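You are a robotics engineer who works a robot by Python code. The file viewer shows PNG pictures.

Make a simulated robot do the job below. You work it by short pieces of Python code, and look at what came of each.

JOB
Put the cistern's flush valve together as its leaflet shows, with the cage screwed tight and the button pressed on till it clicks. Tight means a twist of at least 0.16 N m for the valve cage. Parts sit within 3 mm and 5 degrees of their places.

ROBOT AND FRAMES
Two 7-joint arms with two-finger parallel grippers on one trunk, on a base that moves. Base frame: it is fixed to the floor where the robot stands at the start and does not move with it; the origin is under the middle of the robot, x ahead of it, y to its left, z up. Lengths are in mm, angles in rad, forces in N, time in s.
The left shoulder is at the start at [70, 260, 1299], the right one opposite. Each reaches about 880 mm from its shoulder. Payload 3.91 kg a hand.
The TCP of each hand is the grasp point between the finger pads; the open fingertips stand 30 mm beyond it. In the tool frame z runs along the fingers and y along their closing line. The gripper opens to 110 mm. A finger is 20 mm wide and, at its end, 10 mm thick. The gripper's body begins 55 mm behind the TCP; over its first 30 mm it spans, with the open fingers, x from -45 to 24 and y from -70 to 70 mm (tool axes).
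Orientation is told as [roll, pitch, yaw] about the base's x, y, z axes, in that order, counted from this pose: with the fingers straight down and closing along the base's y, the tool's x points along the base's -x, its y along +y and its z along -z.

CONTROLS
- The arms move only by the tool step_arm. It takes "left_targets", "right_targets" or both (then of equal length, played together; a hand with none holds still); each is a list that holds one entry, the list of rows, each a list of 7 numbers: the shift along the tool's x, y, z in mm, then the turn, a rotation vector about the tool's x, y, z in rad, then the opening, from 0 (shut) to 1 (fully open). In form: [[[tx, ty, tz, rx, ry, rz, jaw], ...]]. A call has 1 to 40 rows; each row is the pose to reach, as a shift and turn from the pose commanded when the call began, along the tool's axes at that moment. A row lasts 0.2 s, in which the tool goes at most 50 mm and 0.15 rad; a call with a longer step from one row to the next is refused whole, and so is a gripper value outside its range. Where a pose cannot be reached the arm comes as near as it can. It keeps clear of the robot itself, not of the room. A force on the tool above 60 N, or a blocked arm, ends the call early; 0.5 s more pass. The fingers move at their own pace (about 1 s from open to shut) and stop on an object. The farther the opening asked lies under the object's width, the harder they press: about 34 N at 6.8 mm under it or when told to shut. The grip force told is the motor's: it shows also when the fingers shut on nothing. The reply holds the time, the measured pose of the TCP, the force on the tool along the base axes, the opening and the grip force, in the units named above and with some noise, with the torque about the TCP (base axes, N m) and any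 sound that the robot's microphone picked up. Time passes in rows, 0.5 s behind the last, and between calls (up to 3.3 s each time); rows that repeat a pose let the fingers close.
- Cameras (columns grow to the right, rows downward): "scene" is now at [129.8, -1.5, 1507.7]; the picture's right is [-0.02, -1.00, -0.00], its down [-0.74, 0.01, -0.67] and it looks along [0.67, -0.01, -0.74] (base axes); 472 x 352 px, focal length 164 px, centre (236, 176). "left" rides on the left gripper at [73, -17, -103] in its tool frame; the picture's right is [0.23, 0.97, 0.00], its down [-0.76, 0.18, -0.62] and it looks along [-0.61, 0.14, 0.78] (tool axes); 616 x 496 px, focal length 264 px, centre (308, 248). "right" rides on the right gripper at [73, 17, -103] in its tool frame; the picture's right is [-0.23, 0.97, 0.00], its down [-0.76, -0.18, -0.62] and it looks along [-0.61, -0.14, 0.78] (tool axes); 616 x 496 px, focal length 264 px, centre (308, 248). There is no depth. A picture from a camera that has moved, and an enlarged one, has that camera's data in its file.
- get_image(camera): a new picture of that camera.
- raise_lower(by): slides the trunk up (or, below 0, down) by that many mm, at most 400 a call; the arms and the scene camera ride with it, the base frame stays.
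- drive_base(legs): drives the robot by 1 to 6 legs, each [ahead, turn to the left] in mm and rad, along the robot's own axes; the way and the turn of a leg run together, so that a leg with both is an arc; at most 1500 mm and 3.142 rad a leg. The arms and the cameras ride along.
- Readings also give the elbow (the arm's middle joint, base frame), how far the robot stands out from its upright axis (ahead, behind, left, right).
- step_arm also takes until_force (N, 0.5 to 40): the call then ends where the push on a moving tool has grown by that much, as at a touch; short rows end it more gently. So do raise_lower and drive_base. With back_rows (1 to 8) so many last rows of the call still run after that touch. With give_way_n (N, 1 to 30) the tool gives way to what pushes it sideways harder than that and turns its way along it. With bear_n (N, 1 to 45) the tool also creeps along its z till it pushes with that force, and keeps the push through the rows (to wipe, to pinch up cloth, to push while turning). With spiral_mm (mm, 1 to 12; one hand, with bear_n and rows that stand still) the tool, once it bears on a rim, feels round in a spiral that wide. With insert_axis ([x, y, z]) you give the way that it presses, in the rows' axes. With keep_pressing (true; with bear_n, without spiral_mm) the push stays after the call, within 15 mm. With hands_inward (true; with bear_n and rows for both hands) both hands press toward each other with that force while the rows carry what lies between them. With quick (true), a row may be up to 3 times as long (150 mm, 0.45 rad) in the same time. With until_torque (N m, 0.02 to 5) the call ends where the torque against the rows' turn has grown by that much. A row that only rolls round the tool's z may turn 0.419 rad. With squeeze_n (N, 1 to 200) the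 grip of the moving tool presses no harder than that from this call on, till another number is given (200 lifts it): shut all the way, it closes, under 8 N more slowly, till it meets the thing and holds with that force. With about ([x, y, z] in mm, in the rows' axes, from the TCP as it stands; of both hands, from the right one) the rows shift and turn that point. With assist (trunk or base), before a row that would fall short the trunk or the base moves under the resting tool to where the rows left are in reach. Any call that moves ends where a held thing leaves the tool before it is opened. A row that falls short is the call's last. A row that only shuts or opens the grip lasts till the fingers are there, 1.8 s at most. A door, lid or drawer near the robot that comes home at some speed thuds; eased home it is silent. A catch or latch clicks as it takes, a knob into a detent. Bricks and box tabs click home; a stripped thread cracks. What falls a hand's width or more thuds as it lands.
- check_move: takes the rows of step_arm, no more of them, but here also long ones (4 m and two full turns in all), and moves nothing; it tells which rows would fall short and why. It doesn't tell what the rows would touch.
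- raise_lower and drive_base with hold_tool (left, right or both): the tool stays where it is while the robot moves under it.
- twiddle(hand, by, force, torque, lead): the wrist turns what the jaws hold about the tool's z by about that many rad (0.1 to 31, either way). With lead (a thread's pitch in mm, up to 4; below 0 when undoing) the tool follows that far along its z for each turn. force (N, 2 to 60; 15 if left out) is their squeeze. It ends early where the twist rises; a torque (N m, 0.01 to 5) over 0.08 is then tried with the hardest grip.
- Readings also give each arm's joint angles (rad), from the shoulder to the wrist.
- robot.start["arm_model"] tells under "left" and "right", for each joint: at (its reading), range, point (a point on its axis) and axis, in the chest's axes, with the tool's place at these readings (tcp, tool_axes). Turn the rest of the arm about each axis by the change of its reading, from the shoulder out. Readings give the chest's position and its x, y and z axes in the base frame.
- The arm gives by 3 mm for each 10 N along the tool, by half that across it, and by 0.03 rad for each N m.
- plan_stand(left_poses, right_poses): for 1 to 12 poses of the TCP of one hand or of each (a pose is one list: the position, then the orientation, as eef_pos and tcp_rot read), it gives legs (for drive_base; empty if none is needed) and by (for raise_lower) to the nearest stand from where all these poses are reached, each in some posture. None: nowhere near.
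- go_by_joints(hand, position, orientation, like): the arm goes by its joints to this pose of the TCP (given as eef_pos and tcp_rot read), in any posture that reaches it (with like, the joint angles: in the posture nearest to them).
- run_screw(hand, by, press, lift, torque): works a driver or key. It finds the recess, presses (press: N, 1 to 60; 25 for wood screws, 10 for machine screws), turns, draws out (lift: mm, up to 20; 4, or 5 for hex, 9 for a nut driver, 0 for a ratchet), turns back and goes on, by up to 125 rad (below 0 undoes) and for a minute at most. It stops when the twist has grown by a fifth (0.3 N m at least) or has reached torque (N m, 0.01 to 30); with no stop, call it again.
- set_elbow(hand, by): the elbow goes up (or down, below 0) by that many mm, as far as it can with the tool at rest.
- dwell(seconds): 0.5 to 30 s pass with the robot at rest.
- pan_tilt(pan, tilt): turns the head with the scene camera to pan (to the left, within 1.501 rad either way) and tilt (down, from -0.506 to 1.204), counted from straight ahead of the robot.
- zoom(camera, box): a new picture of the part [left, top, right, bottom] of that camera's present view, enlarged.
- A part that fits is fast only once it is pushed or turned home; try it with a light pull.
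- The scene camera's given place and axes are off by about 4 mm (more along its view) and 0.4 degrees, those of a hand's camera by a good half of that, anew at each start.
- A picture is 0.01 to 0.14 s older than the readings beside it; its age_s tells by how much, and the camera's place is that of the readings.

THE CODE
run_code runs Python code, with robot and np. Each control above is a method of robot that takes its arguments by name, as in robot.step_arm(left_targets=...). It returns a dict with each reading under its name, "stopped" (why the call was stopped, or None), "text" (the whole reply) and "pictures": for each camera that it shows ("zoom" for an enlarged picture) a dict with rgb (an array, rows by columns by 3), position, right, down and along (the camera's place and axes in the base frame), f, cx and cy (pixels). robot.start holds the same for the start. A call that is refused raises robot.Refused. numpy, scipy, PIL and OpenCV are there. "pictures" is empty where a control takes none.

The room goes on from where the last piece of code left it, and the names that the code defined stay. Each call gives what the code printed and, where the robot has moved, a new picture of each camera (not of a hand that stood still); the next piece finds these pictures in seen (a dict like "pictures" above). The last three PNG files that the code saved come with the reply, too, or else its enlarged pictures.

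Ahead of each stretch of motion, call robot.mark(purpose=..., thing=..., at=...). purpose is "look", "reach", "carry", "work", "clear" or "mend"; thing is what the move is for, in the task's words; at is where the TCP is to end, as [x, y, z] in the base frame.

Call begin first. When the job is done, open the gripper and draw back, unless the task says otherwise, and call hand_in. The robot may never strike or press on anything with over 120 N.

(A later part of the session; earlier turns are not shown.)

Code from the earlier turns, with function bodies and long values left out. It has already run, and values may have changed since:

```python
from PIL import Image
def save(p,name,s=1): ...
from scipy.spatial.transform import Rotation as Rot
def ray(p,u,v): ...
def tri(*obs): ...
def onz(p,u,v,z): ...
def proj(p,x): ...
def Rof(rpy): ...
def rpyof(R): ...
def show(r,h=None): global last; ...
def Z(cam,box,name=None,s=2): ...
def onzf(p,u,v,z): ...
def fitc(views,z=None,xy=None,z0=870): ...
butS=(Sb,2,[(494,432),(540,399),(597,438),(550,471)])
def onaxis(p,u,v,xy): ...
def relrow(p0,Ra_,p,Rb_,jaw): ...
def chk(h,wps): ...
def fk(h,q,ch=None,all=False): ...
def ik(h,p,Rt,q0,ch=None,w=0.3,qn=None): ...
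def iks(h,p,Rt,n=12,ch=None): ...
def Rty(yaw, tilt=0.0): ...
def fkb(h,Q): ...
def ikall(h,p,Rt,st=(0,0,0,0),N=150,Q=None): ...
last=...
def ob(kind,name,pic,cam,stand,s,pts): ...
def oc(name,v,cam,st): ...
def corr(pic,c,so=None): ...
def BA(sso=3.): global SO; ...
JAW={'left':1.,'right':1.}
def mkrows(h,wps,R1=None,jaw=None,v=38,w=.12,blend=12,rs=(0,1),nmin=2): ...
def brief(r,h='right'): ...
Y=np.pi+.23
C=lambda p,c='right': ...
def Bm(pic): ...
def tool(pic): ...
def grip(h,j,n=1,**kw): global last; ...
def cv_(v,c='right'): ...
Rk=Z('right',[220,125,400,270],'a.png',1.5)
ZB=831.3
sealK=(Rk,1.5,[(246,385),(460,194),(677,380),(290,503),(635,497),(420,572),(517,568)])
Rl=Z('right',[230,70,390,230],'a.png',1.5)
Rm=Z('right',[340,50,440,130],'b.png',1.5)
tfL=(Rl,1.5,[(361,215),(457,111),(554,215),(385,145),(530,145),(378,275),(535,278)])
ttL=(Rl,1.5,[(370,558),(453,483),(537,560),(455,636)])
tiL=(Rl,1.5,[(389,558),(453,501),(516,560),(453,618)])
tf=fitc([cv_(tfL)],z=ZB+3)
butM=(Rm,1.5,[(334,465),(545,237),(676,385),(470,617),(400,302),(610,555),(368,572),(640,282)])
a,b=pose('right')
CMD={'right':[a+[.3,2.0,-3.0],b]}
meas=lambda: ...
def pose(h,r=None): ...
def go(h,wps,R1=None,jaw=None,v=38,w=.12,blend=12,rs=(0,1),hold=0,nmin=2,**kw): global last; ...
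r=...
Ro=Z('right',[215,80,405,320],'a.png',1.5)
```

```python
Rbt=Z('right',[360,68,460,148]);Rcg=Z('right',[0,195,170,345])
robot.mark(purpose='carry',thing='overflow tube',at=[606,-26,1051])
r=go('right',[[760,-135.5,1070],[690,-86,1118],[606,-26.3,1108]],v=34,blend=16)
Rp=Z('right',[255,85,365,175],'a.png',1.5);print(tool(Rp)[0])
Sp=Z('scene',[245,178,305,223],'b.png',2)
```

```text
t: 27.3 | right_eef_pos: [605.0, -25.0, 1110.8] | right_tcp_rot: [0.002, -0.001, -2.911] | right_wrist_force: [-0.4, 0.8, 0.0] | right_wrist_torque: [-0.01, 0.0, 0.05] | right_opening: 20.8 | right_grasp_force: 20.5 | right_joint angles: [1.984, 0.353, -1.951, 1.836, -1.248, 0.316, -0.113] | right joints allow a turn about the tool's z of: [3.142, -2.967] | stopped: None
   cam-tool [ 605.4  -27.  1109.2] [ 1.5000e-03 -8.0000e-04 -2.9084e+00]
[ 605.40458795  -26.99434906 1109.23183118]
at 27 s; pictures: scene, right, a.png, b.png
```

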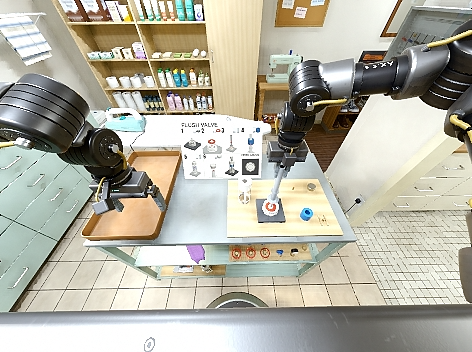

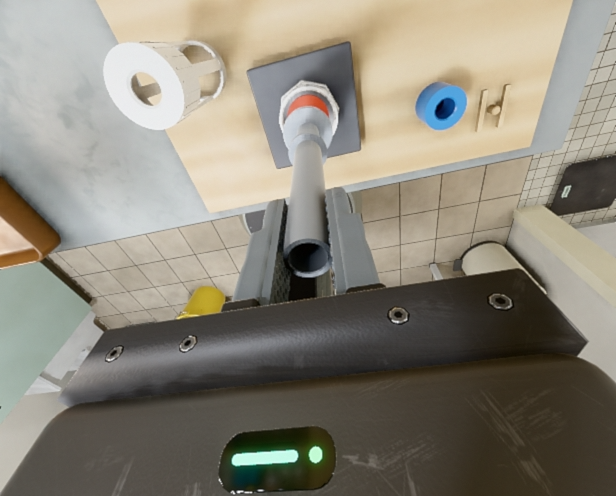

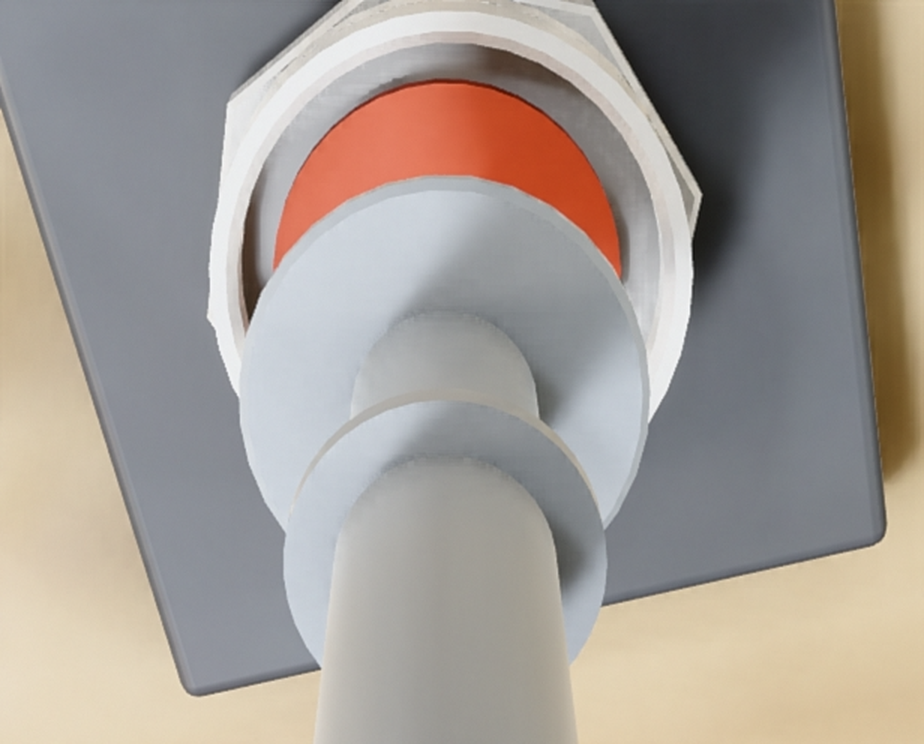

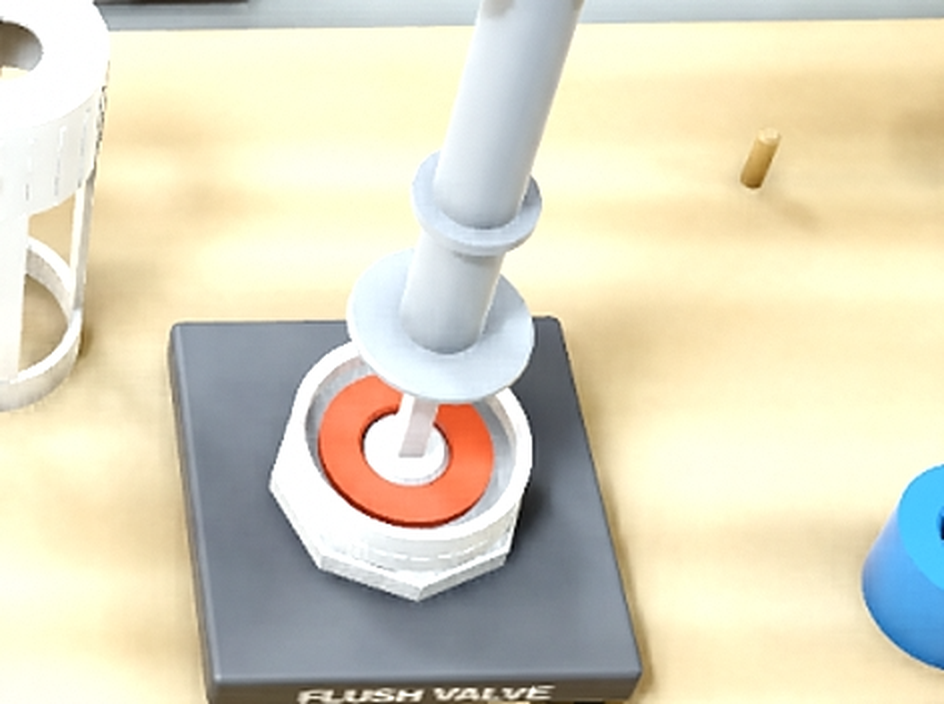

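```python
a,b=tool(Rp)
rimP=(Rp,1.5,[(209,270),(450,11),(693,275),(240,396),(655,412),(290,77),(610,75)])
print('rim',fitc([cv_(rimP)],z=879.9))
ftP=(Rp,1.5,[(239,400),(445,176),(650,400),(285,532),(607,528),(305,232),(585,232)])
print('foot',fitc([cv_(ftP)],z=a[2]-175.5))
print('scene foot',fitc([cv_((Sp,2,[(347,318),(450,402),(535,330),(385,259),(375,372),(510,385)]),'scene')],z=a[2]-175.5))
print('scene rim',fitc([cv_((Sp,2,[(288,420),(532,445),(320,362),(510,390),(420,541)]),'scene')],z=879.9))
Rq=Z('right',[95,28,235,140],'a.png',1.5)
Rr=Z('right',[400,70,490,142],'b.png',1.5)
```

```text
rim (array([606.7, -27. , 879.9,  33.4]), 0.1)
foot (array([606.1, -26.2, 933.7,  24.7]), 0.09)
scene foot (array([606.9, -25.7, 933.7,  24.7]), 0.22)
scene rim (array([605.7, -26. , 879.9,  33.9]), 0.37)
at 27 s; pictures: a.png, b.png
```

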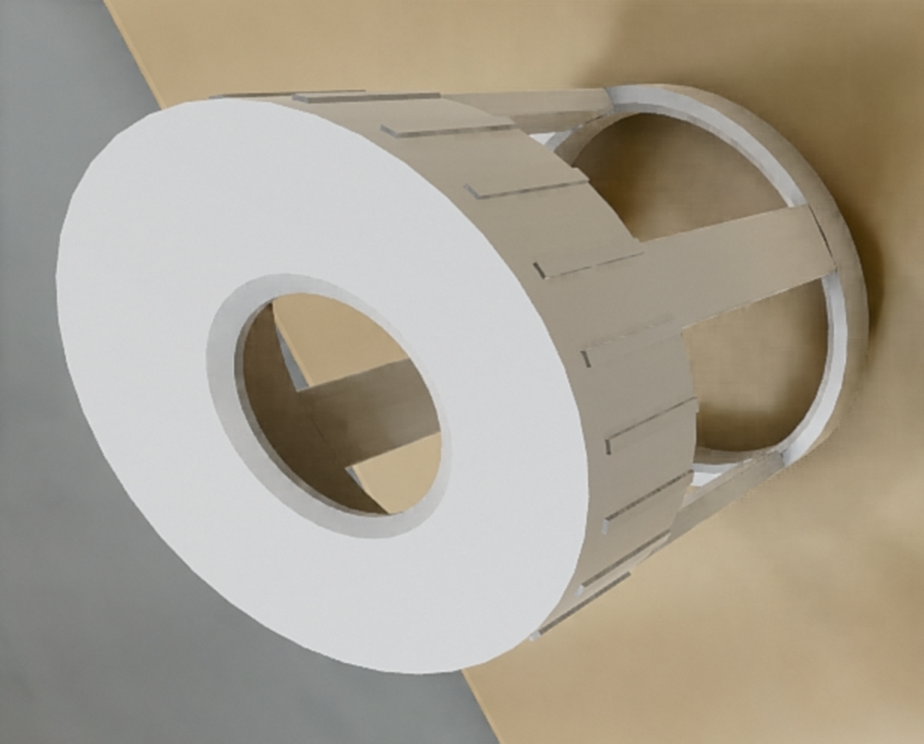

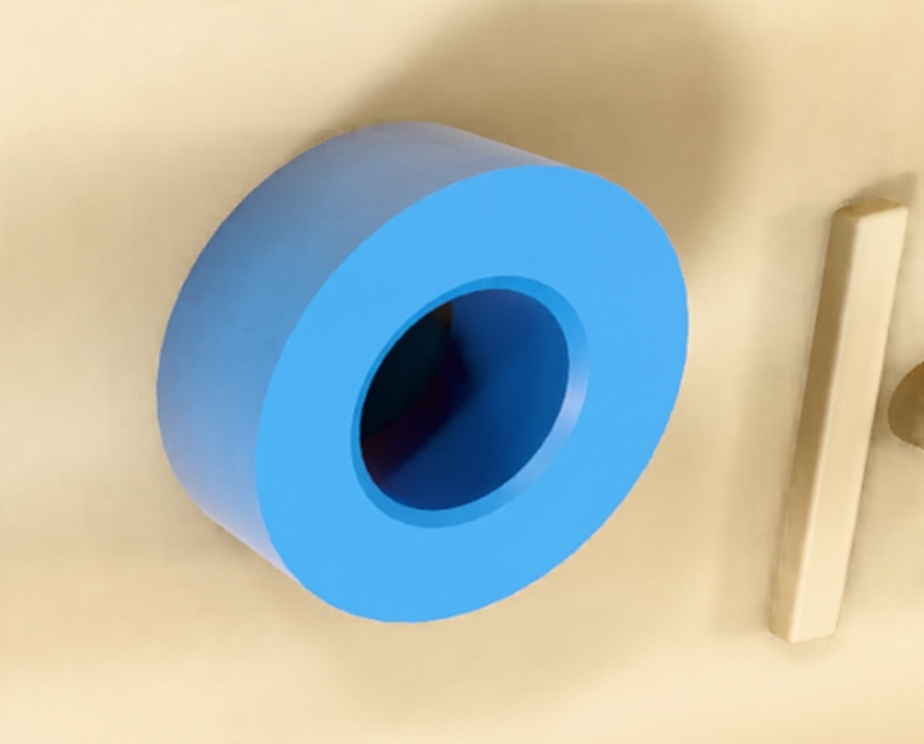

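```python
r=go('right',[[606,-27.8,1098],[606,-27.8,1047]],v=6,blend=2,until_force=3)
Rs_=Z('right',[255,85,365,175],'a.png',1.5)
Ss=Z('scene',[245,178,305,223],'b.png',2)
```

```text
t: 29.1 | right_eef_pos: [606.8, -25.7, 1095.1] | right_tcp_rot: [-0.002, -0.005, -2.911] | right_wrist_force: [-0.4, 0.0, 0.9] | right_wrist_torque: [0.05, 0.03, -0.03] | right_opening: 20.8 | right_grasp_force: 20.1 | right_joint angles: [1.953, 0.354, -1.958, 1.833, -1.237, 0.288, -0.117] | right joints allow a turn about the tool's z of: [3.142, -2.967] | stopped in row 6 (right hand): the force on the tool changed by as much as was asked; the commanded pose now lies on the row's line, as far along as the tool got | stopped: stopped in row 6 (right hand): the force on the tool changed by as much as was asked; the commanded pose now lies on the row's line, as far along as the tool got
   cam-tool [ 606.3  -26.4 1094.7] [-2.6000e-03 -5.7000e-03 -2.9105e+00]
at 29 s; pictures: scene, right, a.png, b.png
```

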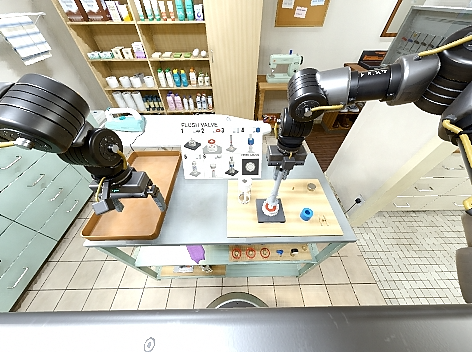

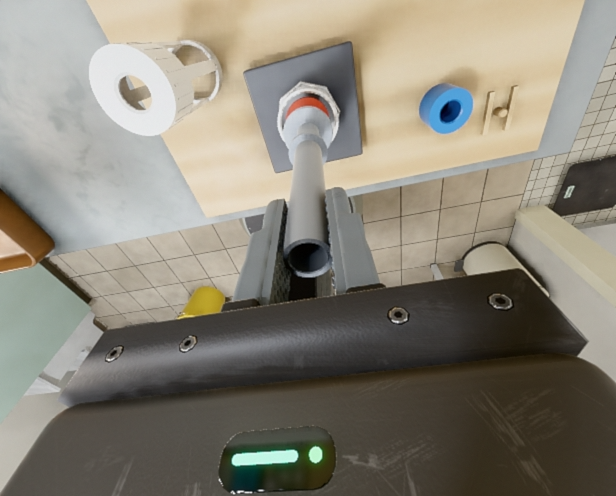

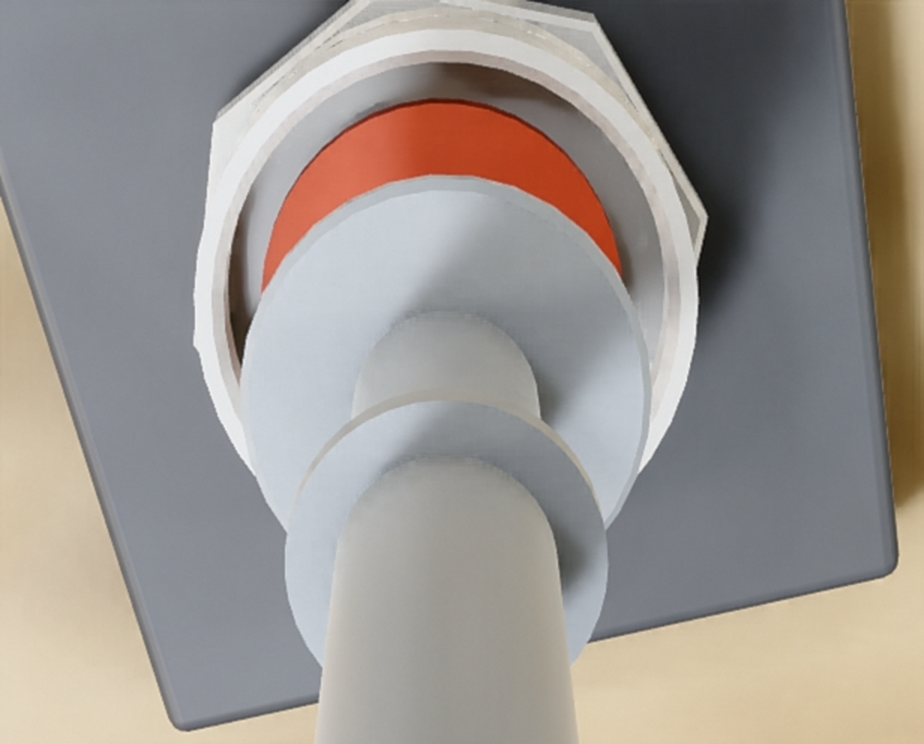

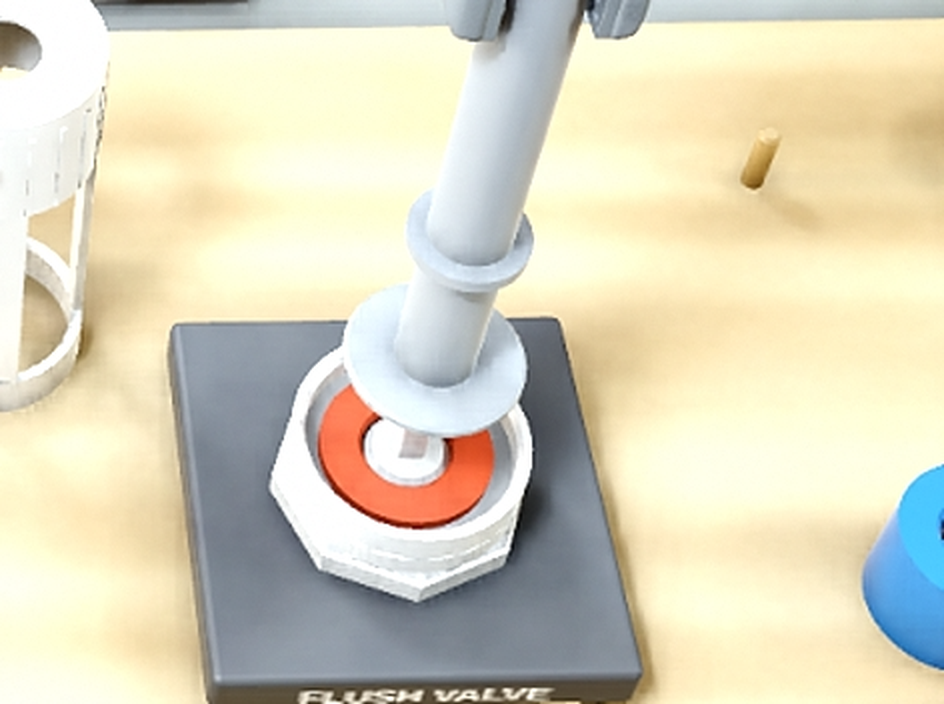

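```python
a,b=tool(Rs_)
rimP=(Rs_,1.5,[(194,300),(445,29),(699,300),(252,470),(640,475),(275,100),(612,94)])
print('rim',fitc([cv_(rimP)],z=879.9))
ftP=(Rs_,1.5,[(240,400),(445,176),(651,400),(286,532),(608,528),(306,232),(586,232)])
print('foot',fitc([cv_(ftP)],z=a[2]-175.5))
print('scene foot',fitc([cv_((Ss,2,[(343,352),(445,437),(528,366),(380,292),(370,406),(503,419)]),'scene')],z=a[2]-175.5))
print('pin corners',[onz(C(Rk),u/1.5,v/1.5,919.3) for u,v in [(421,634),(507,624),(521,684),(436,697)]])
x=Z('scene',[222,122,250,150],'a.png',2)
x=Z('scene',[258,194,286,215],'b.png',2)
x=Z('right',[275,225,345,290],'c.png',1)
im=np.asarray(x['rgb']).astype(float);Image.fromarray((255*(im/255)**.45).astype(np.uint8)).save('c.png')
```

```text
rim (array([606.1, -25.2, 879.9,  33.6]), 0.08)
foot (array([606. , -25.2, 919.2,  24.7]), 0.09)
scene foot (array([606. , -26.6, 919.2,  24.8]), 0.1)
pin corners [array([608.7, -22.7, 919.3]), array([609.9, -30.1, 919.3]), array([603. , -31.6, 919.3]), array([601.4, -24. , 919.3])]
at 29 s; pictures: a.png, b.png, c.png
```

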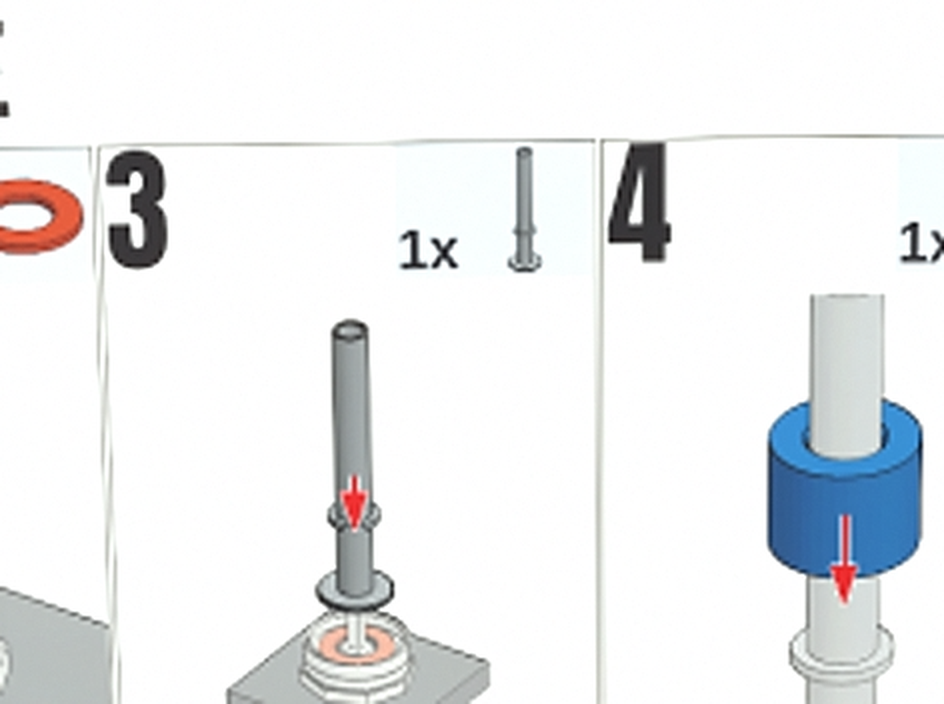

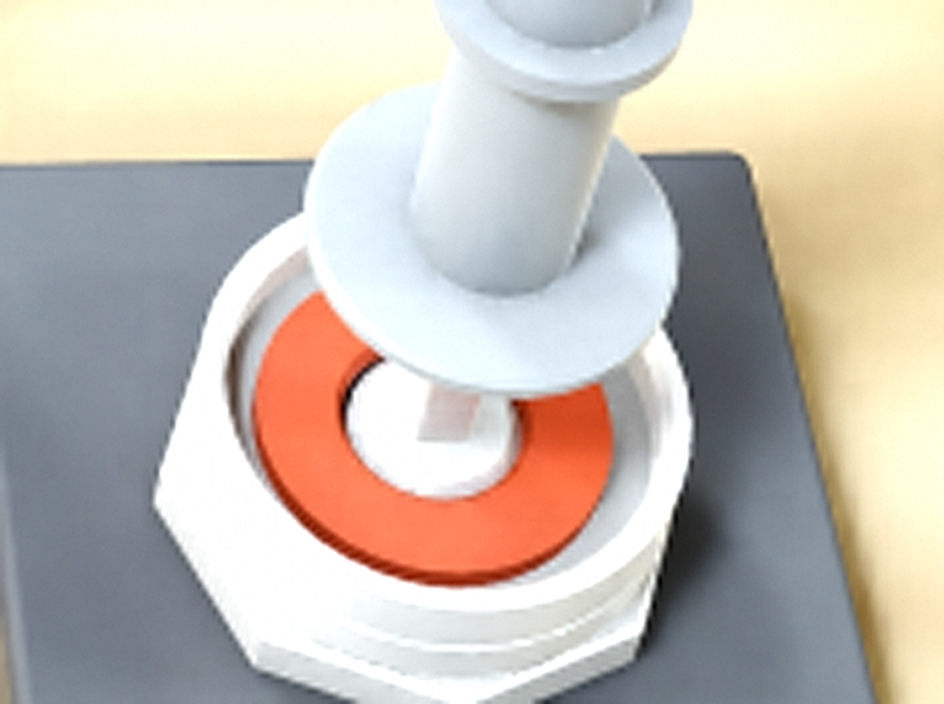

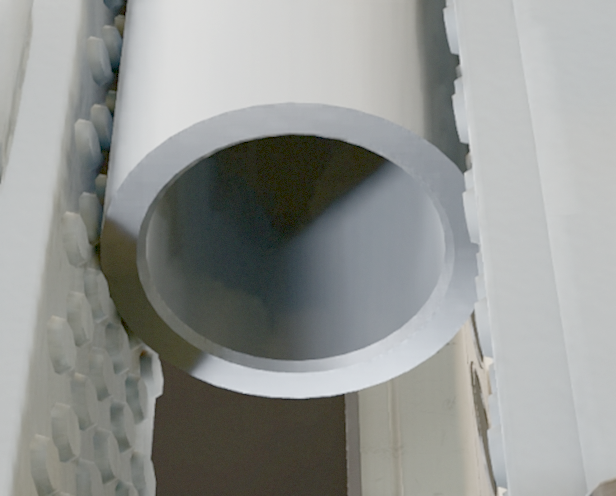

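```python
p,_=pose('right')
r=go('right',[[p[0],p[1],1047]],v=6,until_force=4)
Rs_=Z('right',[255,85,365,175],'a.png',1.5)
Ss=Z('scene',[245,178,305,223],'b.png',2)
```

```text
t: 30.2 | right_eef_pos: [606.5, -25.7, 1095.2] | right_tcp_rot: [-0.002, -0.005, -2.911] | right_wrist_force: [0.3, 0.4, 0.5] | right_wrist_torque: [0.06, 0.06, 0.01] | right_opening: 20.8 | right_grasp_force: 20.2 | right_joint angles: [1.953, 0.356, -1.957, 1.834, -1.239, 0.286, -0.117] | right joints allow a turn about the tool's z of: [3.142, -2.967] | stopped in row 3 (right hand): the force on the tool changed by as much as was asked; the commanded pose now lies on the row's line, as far along as the tool got | stopped: stopped in row 3 (right hand): the force on the tool changed by as much as was asked; the commanded pose now lies on the row's line, as far along as the tool got
   cam-tool [ 606.   -26.4 1094.7] [-2.5000e-03 -4.0000e-03 -2.9105e+00]
at 30 s; pictures: scene, a.png, b.png
```

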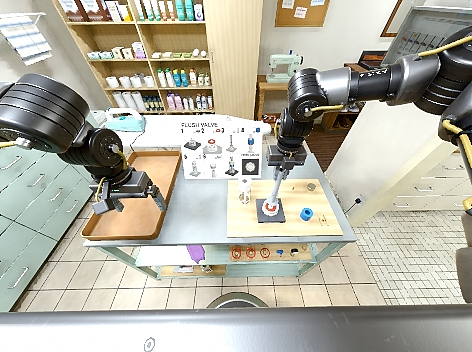

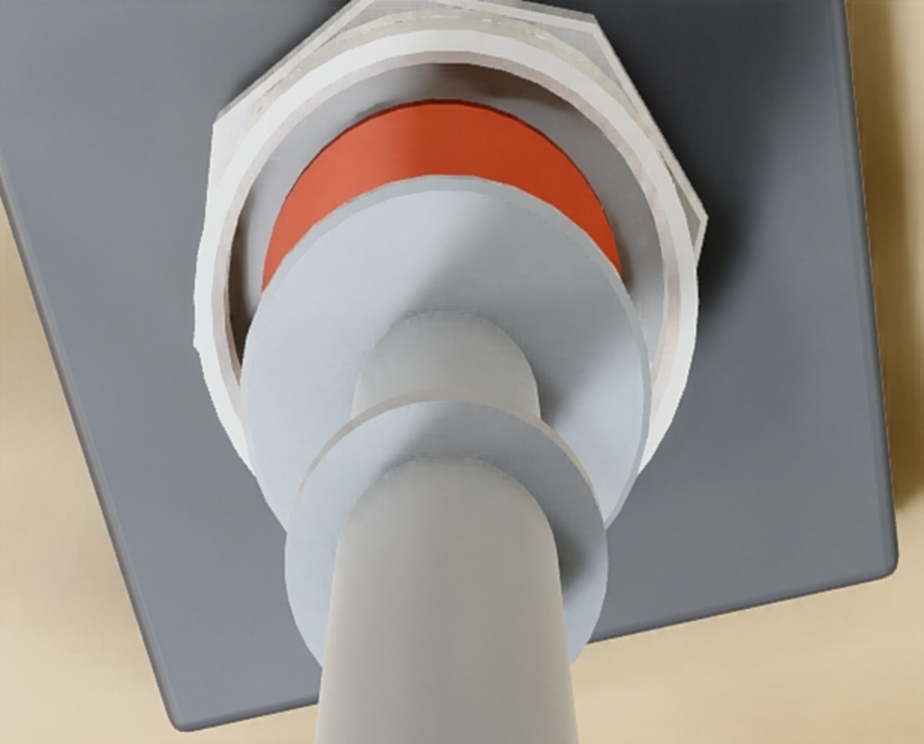

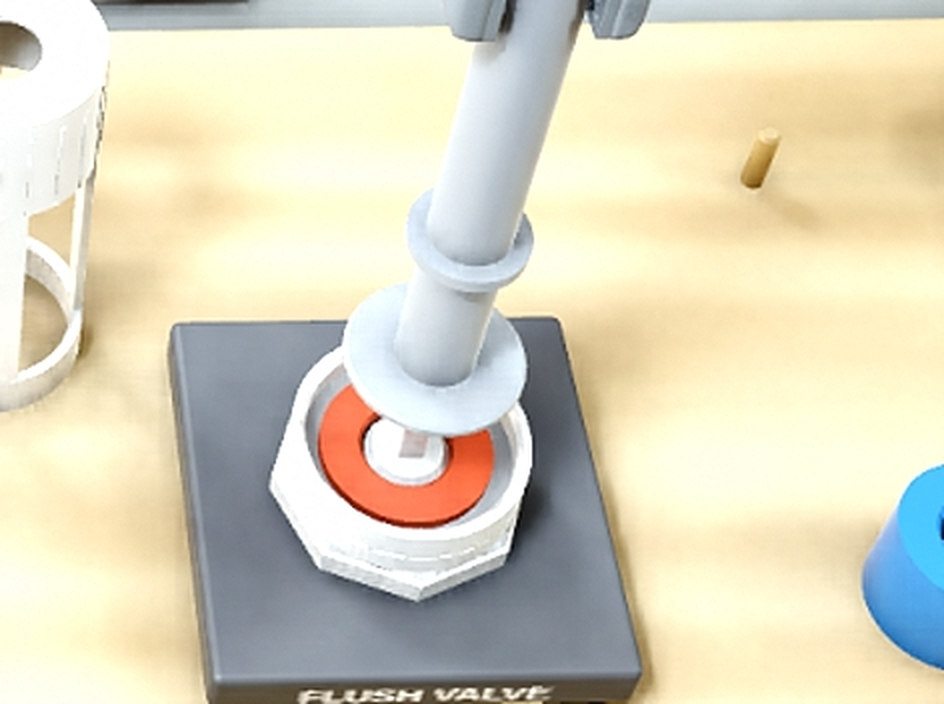

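```python
a,b=tool(Rs_)
f=fitc([cv_((Rs_,1.5,ftP[2]))],z=a[2]-175.5)[0][:3];ft=b.T@(f-a);print(ft)
robot.mark(purpose='work',thing='overflow tube',at=[606,-26,1051])
rows=[[0,0,0,0,0,-0.05*i,0] for i in range(1,34)]
r=robot.step_arm(right_targets=[rows],bear_n=3,until_torque=0.06,about=[float(ft[0]),float(ft[1]),176.]);last=r;brief(r)
CMD['right']=list(meas());print(CMD['right'][0],rpyof(CMD['right'][1]))
Rs_=Z('right',[245,75,375,185],'a.png',1.5)
Ss=Z('scene',[245,178,305,223],'b.png',2)
```

```text
[  0.89434404  -0.76261174 175.53580381]
t: 36.1 | right_eef_pos: [607.1, -27.4, 1090.7] | right_tcp_rot: [-0.007, 0.002, -1.639] | right_wrist_force: [0.3, 0.2, -0.4] | right_wrist_torque: [0.03, 0.08, -0.09] | right_opening: 20.8 | right_grasp_force: 20.3 | right_joint angles: [1.991, 0.337, -2.046, 1.838, -1.15, 0.304, -1.375] | right joints allow a turn about the tool's z of: [4.363, -1.745] | stopped in row 27 (right hand): the torque grew by the amount asked; the commanded pose is now the measured one | stopped: stopped in row 27 (right hand): the torque grew by the amount asked; the commanded pose is now the measured one
[ 607.14740971  -27.6157013  1089.22483241] [-6.29263504e-03  1.15410231e-03 -1.63870505e+00]
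at 36 s; pictures: scene, right, a.png, b.png
```

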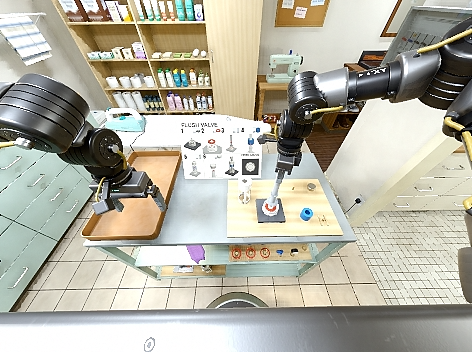

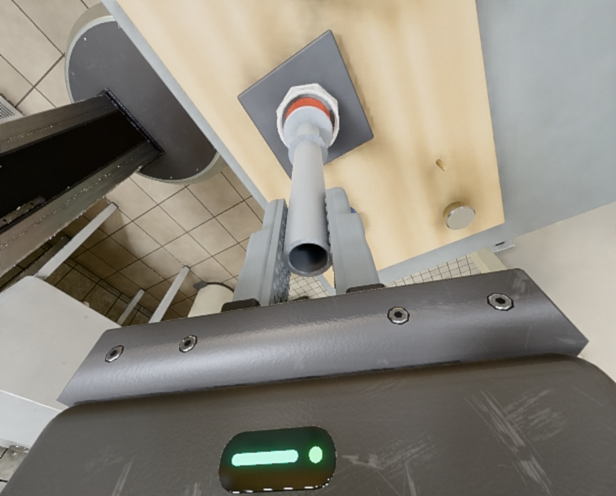

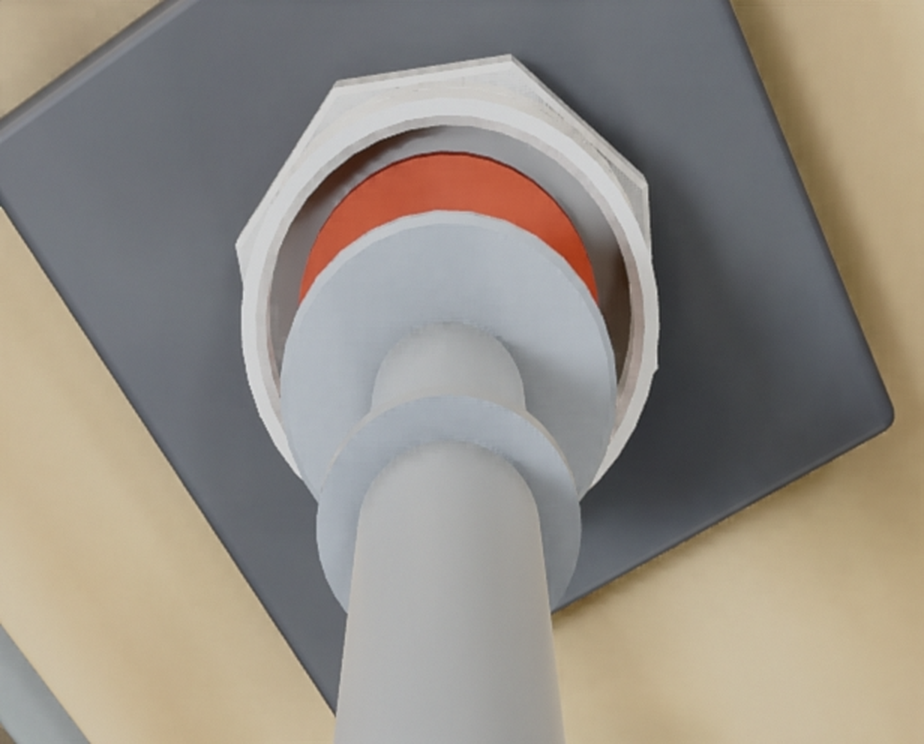

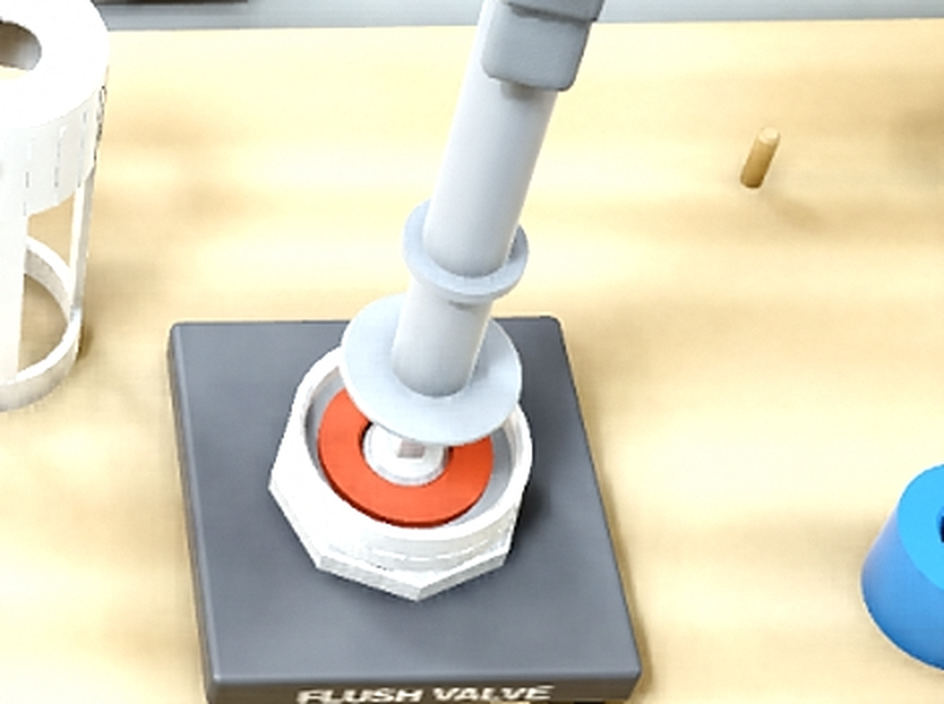

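```python
p,Rr=pose('right')
robot.mark(purpose='carry',thing='overflow tube',at=[607,-27,1050])
r=go('right',[[p[0]-.3,p[1],1046]],Rr@Rot.from_rotvec([0,0,.05]).as_matrix(),rs=(0,.04),v=6,until_force=5)
Rs_=Z('right',[245,75,375,185],'a.png',1.5)
Ss=Z('scene',[245,178,305,223],'b.png',2)
```

```text
t: 38.7 | right_eef_pos: [606.9, -26.4, 1052.7] | right_tcp_rot: [-0.005, 0.001, -1.683] | right_wrist_force: [0.0, -0.4, 0.5] | right_wrist_torque: [-0.02, 0.0, 0.02] | right_opening: 20.8 | right_grasp_force: 20.2 | right_joint angles: [1.913, 0.332, -2.063, 1.827, -1.127, 0.225, -1.335] | right joints allow a turn about the tool's z of: [4.363, -1.745] | stopped in row 10 (right hand): the force on the tool changed by as much as was asked; the commanded pose now lies on the row's line, as far along as the tool got | stopped: stopped in row 10 (right hand): the force on the tool changed by as much as was asked; the commanded pose now lies on the row's line, as far along as the tool got
   cam-tool [ 607.3  -27.8 1051.1] [-4.3000e-03  1.1000e-03 -1.6828e+00]
at 39 s; pictures: scene, right, a.png, b.png
```

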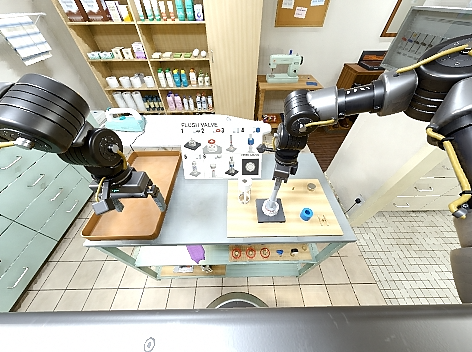

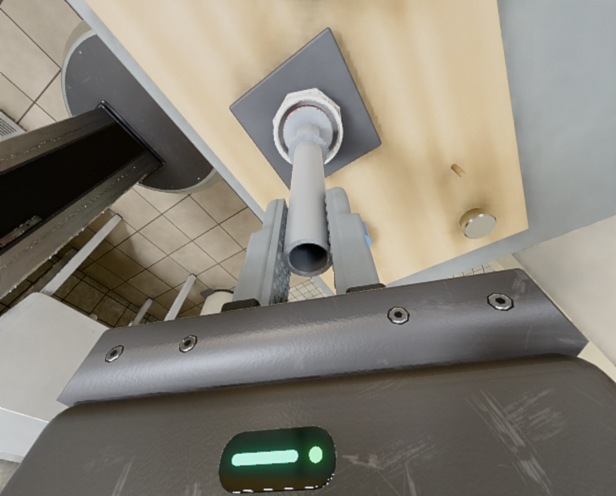

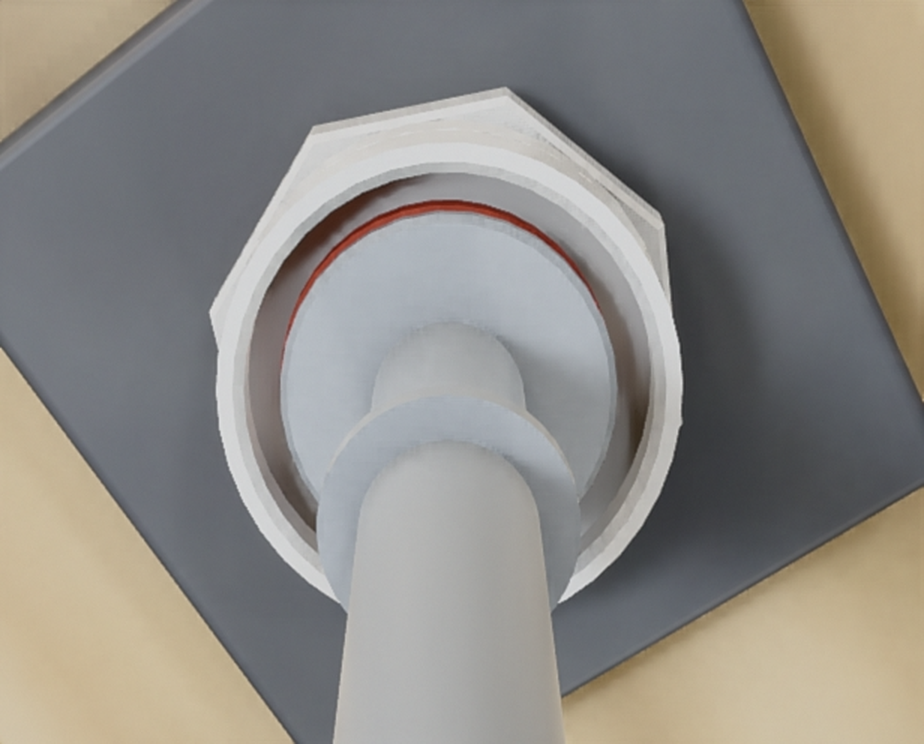

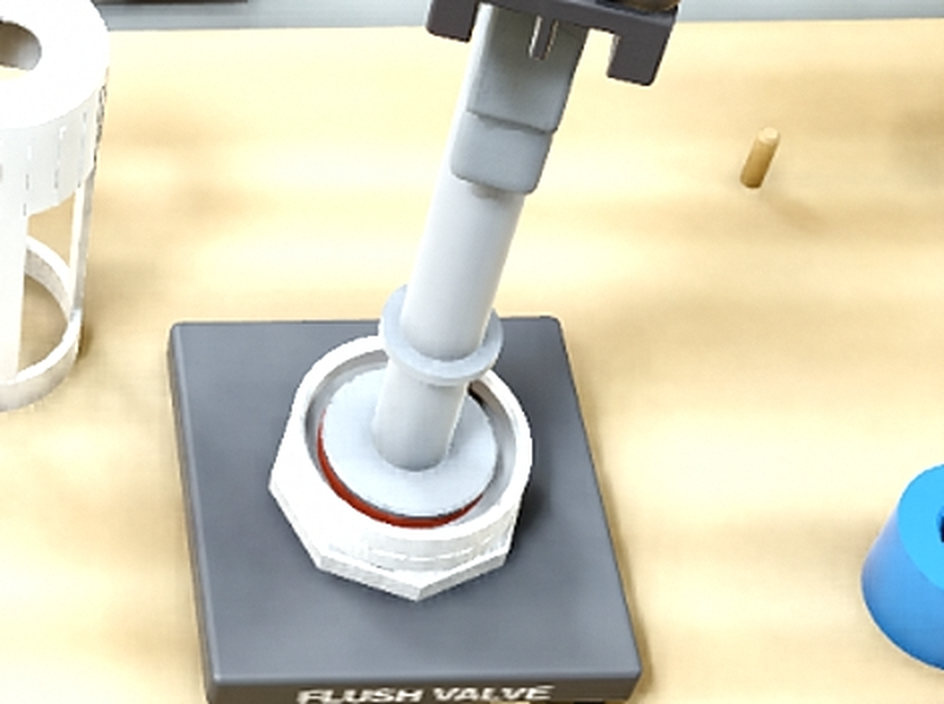

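```python
Scam=Z('scene',[250,115,320,185],'c.png',2)
RFl=Rty(-1.683,.85);G=np.array([615.8,-187.4,855.5]);Tg=G-16*RFl[:,2];print(Tg)
p,Rr=pose('right')
wps=[p-70*Rr[:,0]+[0,0,3],Tg+[0,-15,110],Tg]
ck=robot.check_move(right_targets=[mkrows('right',wps,RFl,blend=22,rs=(.15,.85))]);print(ck['text'])
if 'short' not in ck['text'].split('\n')[0] or 'no row' in ck['text']:
    robot.mark(purpose='clear',thing='overflow tube',at=list(map(float,p.round())))
    r=grip('right',45/110)
    robot.mark(purpose='reach',thing='blue float',at=list(map(float,Tg.round())))
    r=go('right',wps,RFl,jaw=70/110,blend=22,rs=(.15,.85),v=34)
    Rt_=Z('right',[215,130,405,310],'a.png',1.5)
    St_=Z('scene',[250,160,350,235],'b.png',2)
```

```text
[ 614.45408552 -199.34489889  866.05973033]
every row is in reach
t: 39.5 | right_eef_pos: [606.9, -26.3, 1052.6] | right_tcp_rot: [-0.004, 0.001, -1.683] | right_wrist_force: [0.2, -0.4, 0.1] | right_mean force: [0.24, -0.05, 0.1] | right_wrist_torque: [0.02, 0.01, 0.02] | right_opening: 45.0 | right_grasp_force: 0.0 | right_joint angles: [1.913, 0.332, -2.063, 1.829, -1.127, 0.223, -1.333] | right joints allow a turn about the tool's z of: [4.363, -1.745] | stopped: None
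t: 42.7 | right_eef_pos: [613.6, -199.3, 865.2] | right_tcp_rot: [0.001, 0.855, -1.685] | right_wrist_force: [-0.3, 0.3, 0.0] | right_wrist_torque: [0.0, 0.02, 0.0] | right_opening: 70.0 | right_grasp_force: 0.0 | right_joint angles: [1.25, 1.079, -2.1, 1.66, -0.105, 0.337, -2.218] | right joints allow a turn about the tool's z of: [5.411, -0.873] | stopped: None
   cam-tool [ 612.9 -199.7  866. ] [ 0.0043  0.8543 -1.6832]
at 43 s; pictures: scene, right, c.png, a.png, b.png
```

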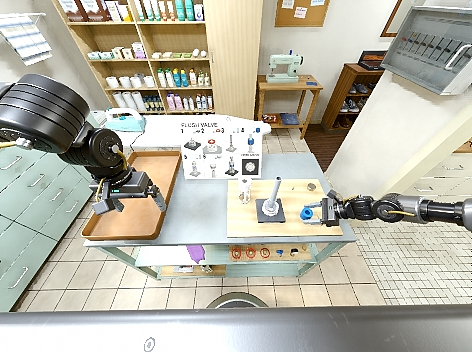

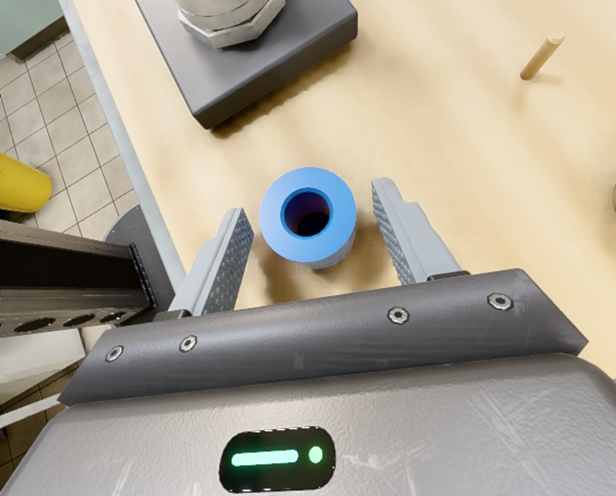

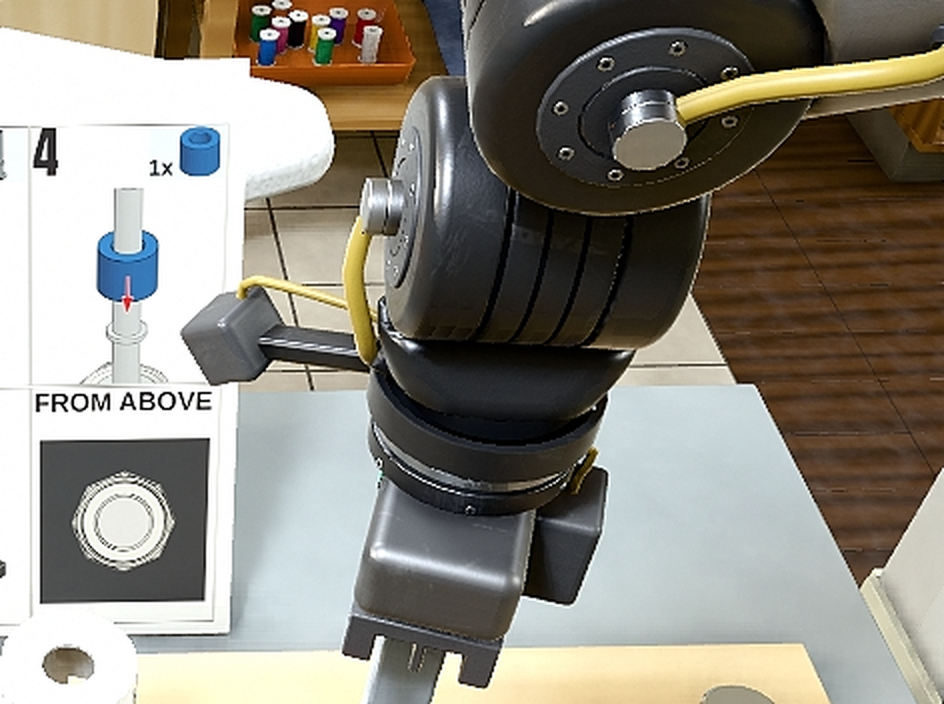

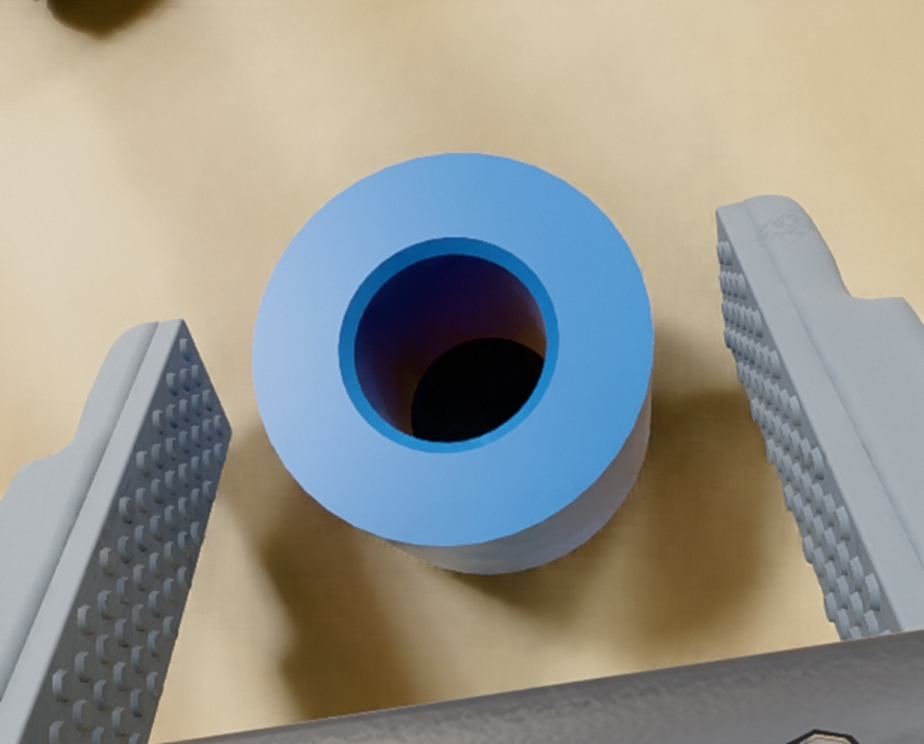

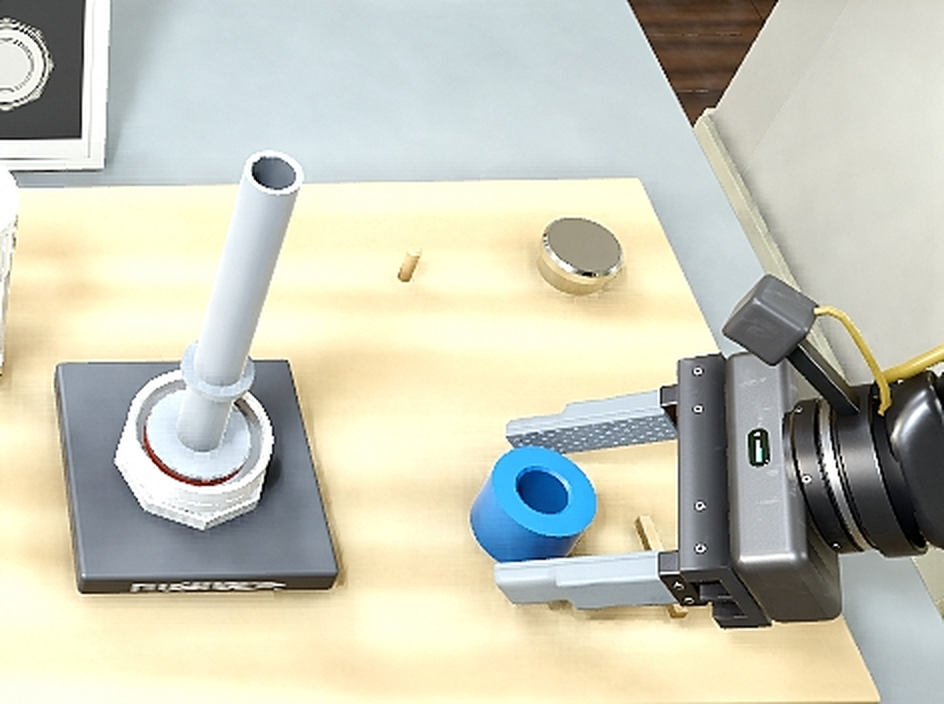

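```python
a,b=tool(Rt_)
f=fitc([cv_((Rt_,1.5,[(251,360),(465,152),(654,340),(440,546)]))],z=866.3);print(f,b.T@(f[0][:3]-a))
print('bore',fitc([cv_((Rt_,1.5,[(355,352),(455,254),(546,345),(445,442)]))],z=865))
r=grip('right',0,squeeze_n=20)
Ru=Z('right',[215,130,405,310],'c.png',1.5)
AX=np.array([606.2,-26.5])
T1=np.r_[AX,1065+12+24.2]-16*RFl[:,2]
if 44<r['right_opening']<49:
    robot.mark(purpose='carry',thing='blue float',at=list(map(float,(np.r_[AX,959]-16*RFl[:,2]).round())))
    r=go('right',[Tg+[0,0,60],T1+[3,-70,8],T1],blend=14,v=38)
    Rv=Z('right',[235,155,385,285],'a.png',1.5)
    Sv=Z('scene',[255,150,315,195],'b.png',2)
```

```text
(array([ 615.4, -185.8,  866.3,   23.7]), 0.02) [ 9.5437329   0.88849798 10.44162229]
bore (array([ 615.5, -185.9,  865. ,   11.4]), 0.03)
t: 44.5 | right_eef_pos: [613.4, -200.2, 866.3] | right_tcp_rot: [0.002, 0.852, -1.685] | right_wrist_force: [0.2, -0.2, 0.1] | right_mean force: [0.05, -0.07, -0.06] | right_wrist_torque: [-0.01, 0.01, 0.0] | right_opening: 44.8 | right_grasp_force: 20.6 | right_joint angles: [1.251, 1.079, -2.098, 1.658, -0.106, 0.339, -2.218] | right joints allow a turn about the tool's z of: [5.411, -0.873] | stopped: None
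t: 47.6 | right_eef_pos: [605.3, -38.4, 1111.1] | right_tcp_rot: [0.003, 0.854, -1.688] | right_wrist_force: [-0.3, 0.6, 0.2] | right_wrist_torque: [0.0, 0.0, -0.03] | right_opening: 44.8 | right_grasp_force: 20.0 | right_joint angles: [1.775, 0.941, -1.92, 2.121, -0.499, 0.052, -1.609] | right joints allow a turn about the tool's z of: [4.538, -1.396] | stopped: None
   cam-tool [ 605.4  -38.5 1111.3] [ 0.0065  0.8551 -1.6844]
at 48 s; pictures: scene, right, c.png, a.png, b.png
```

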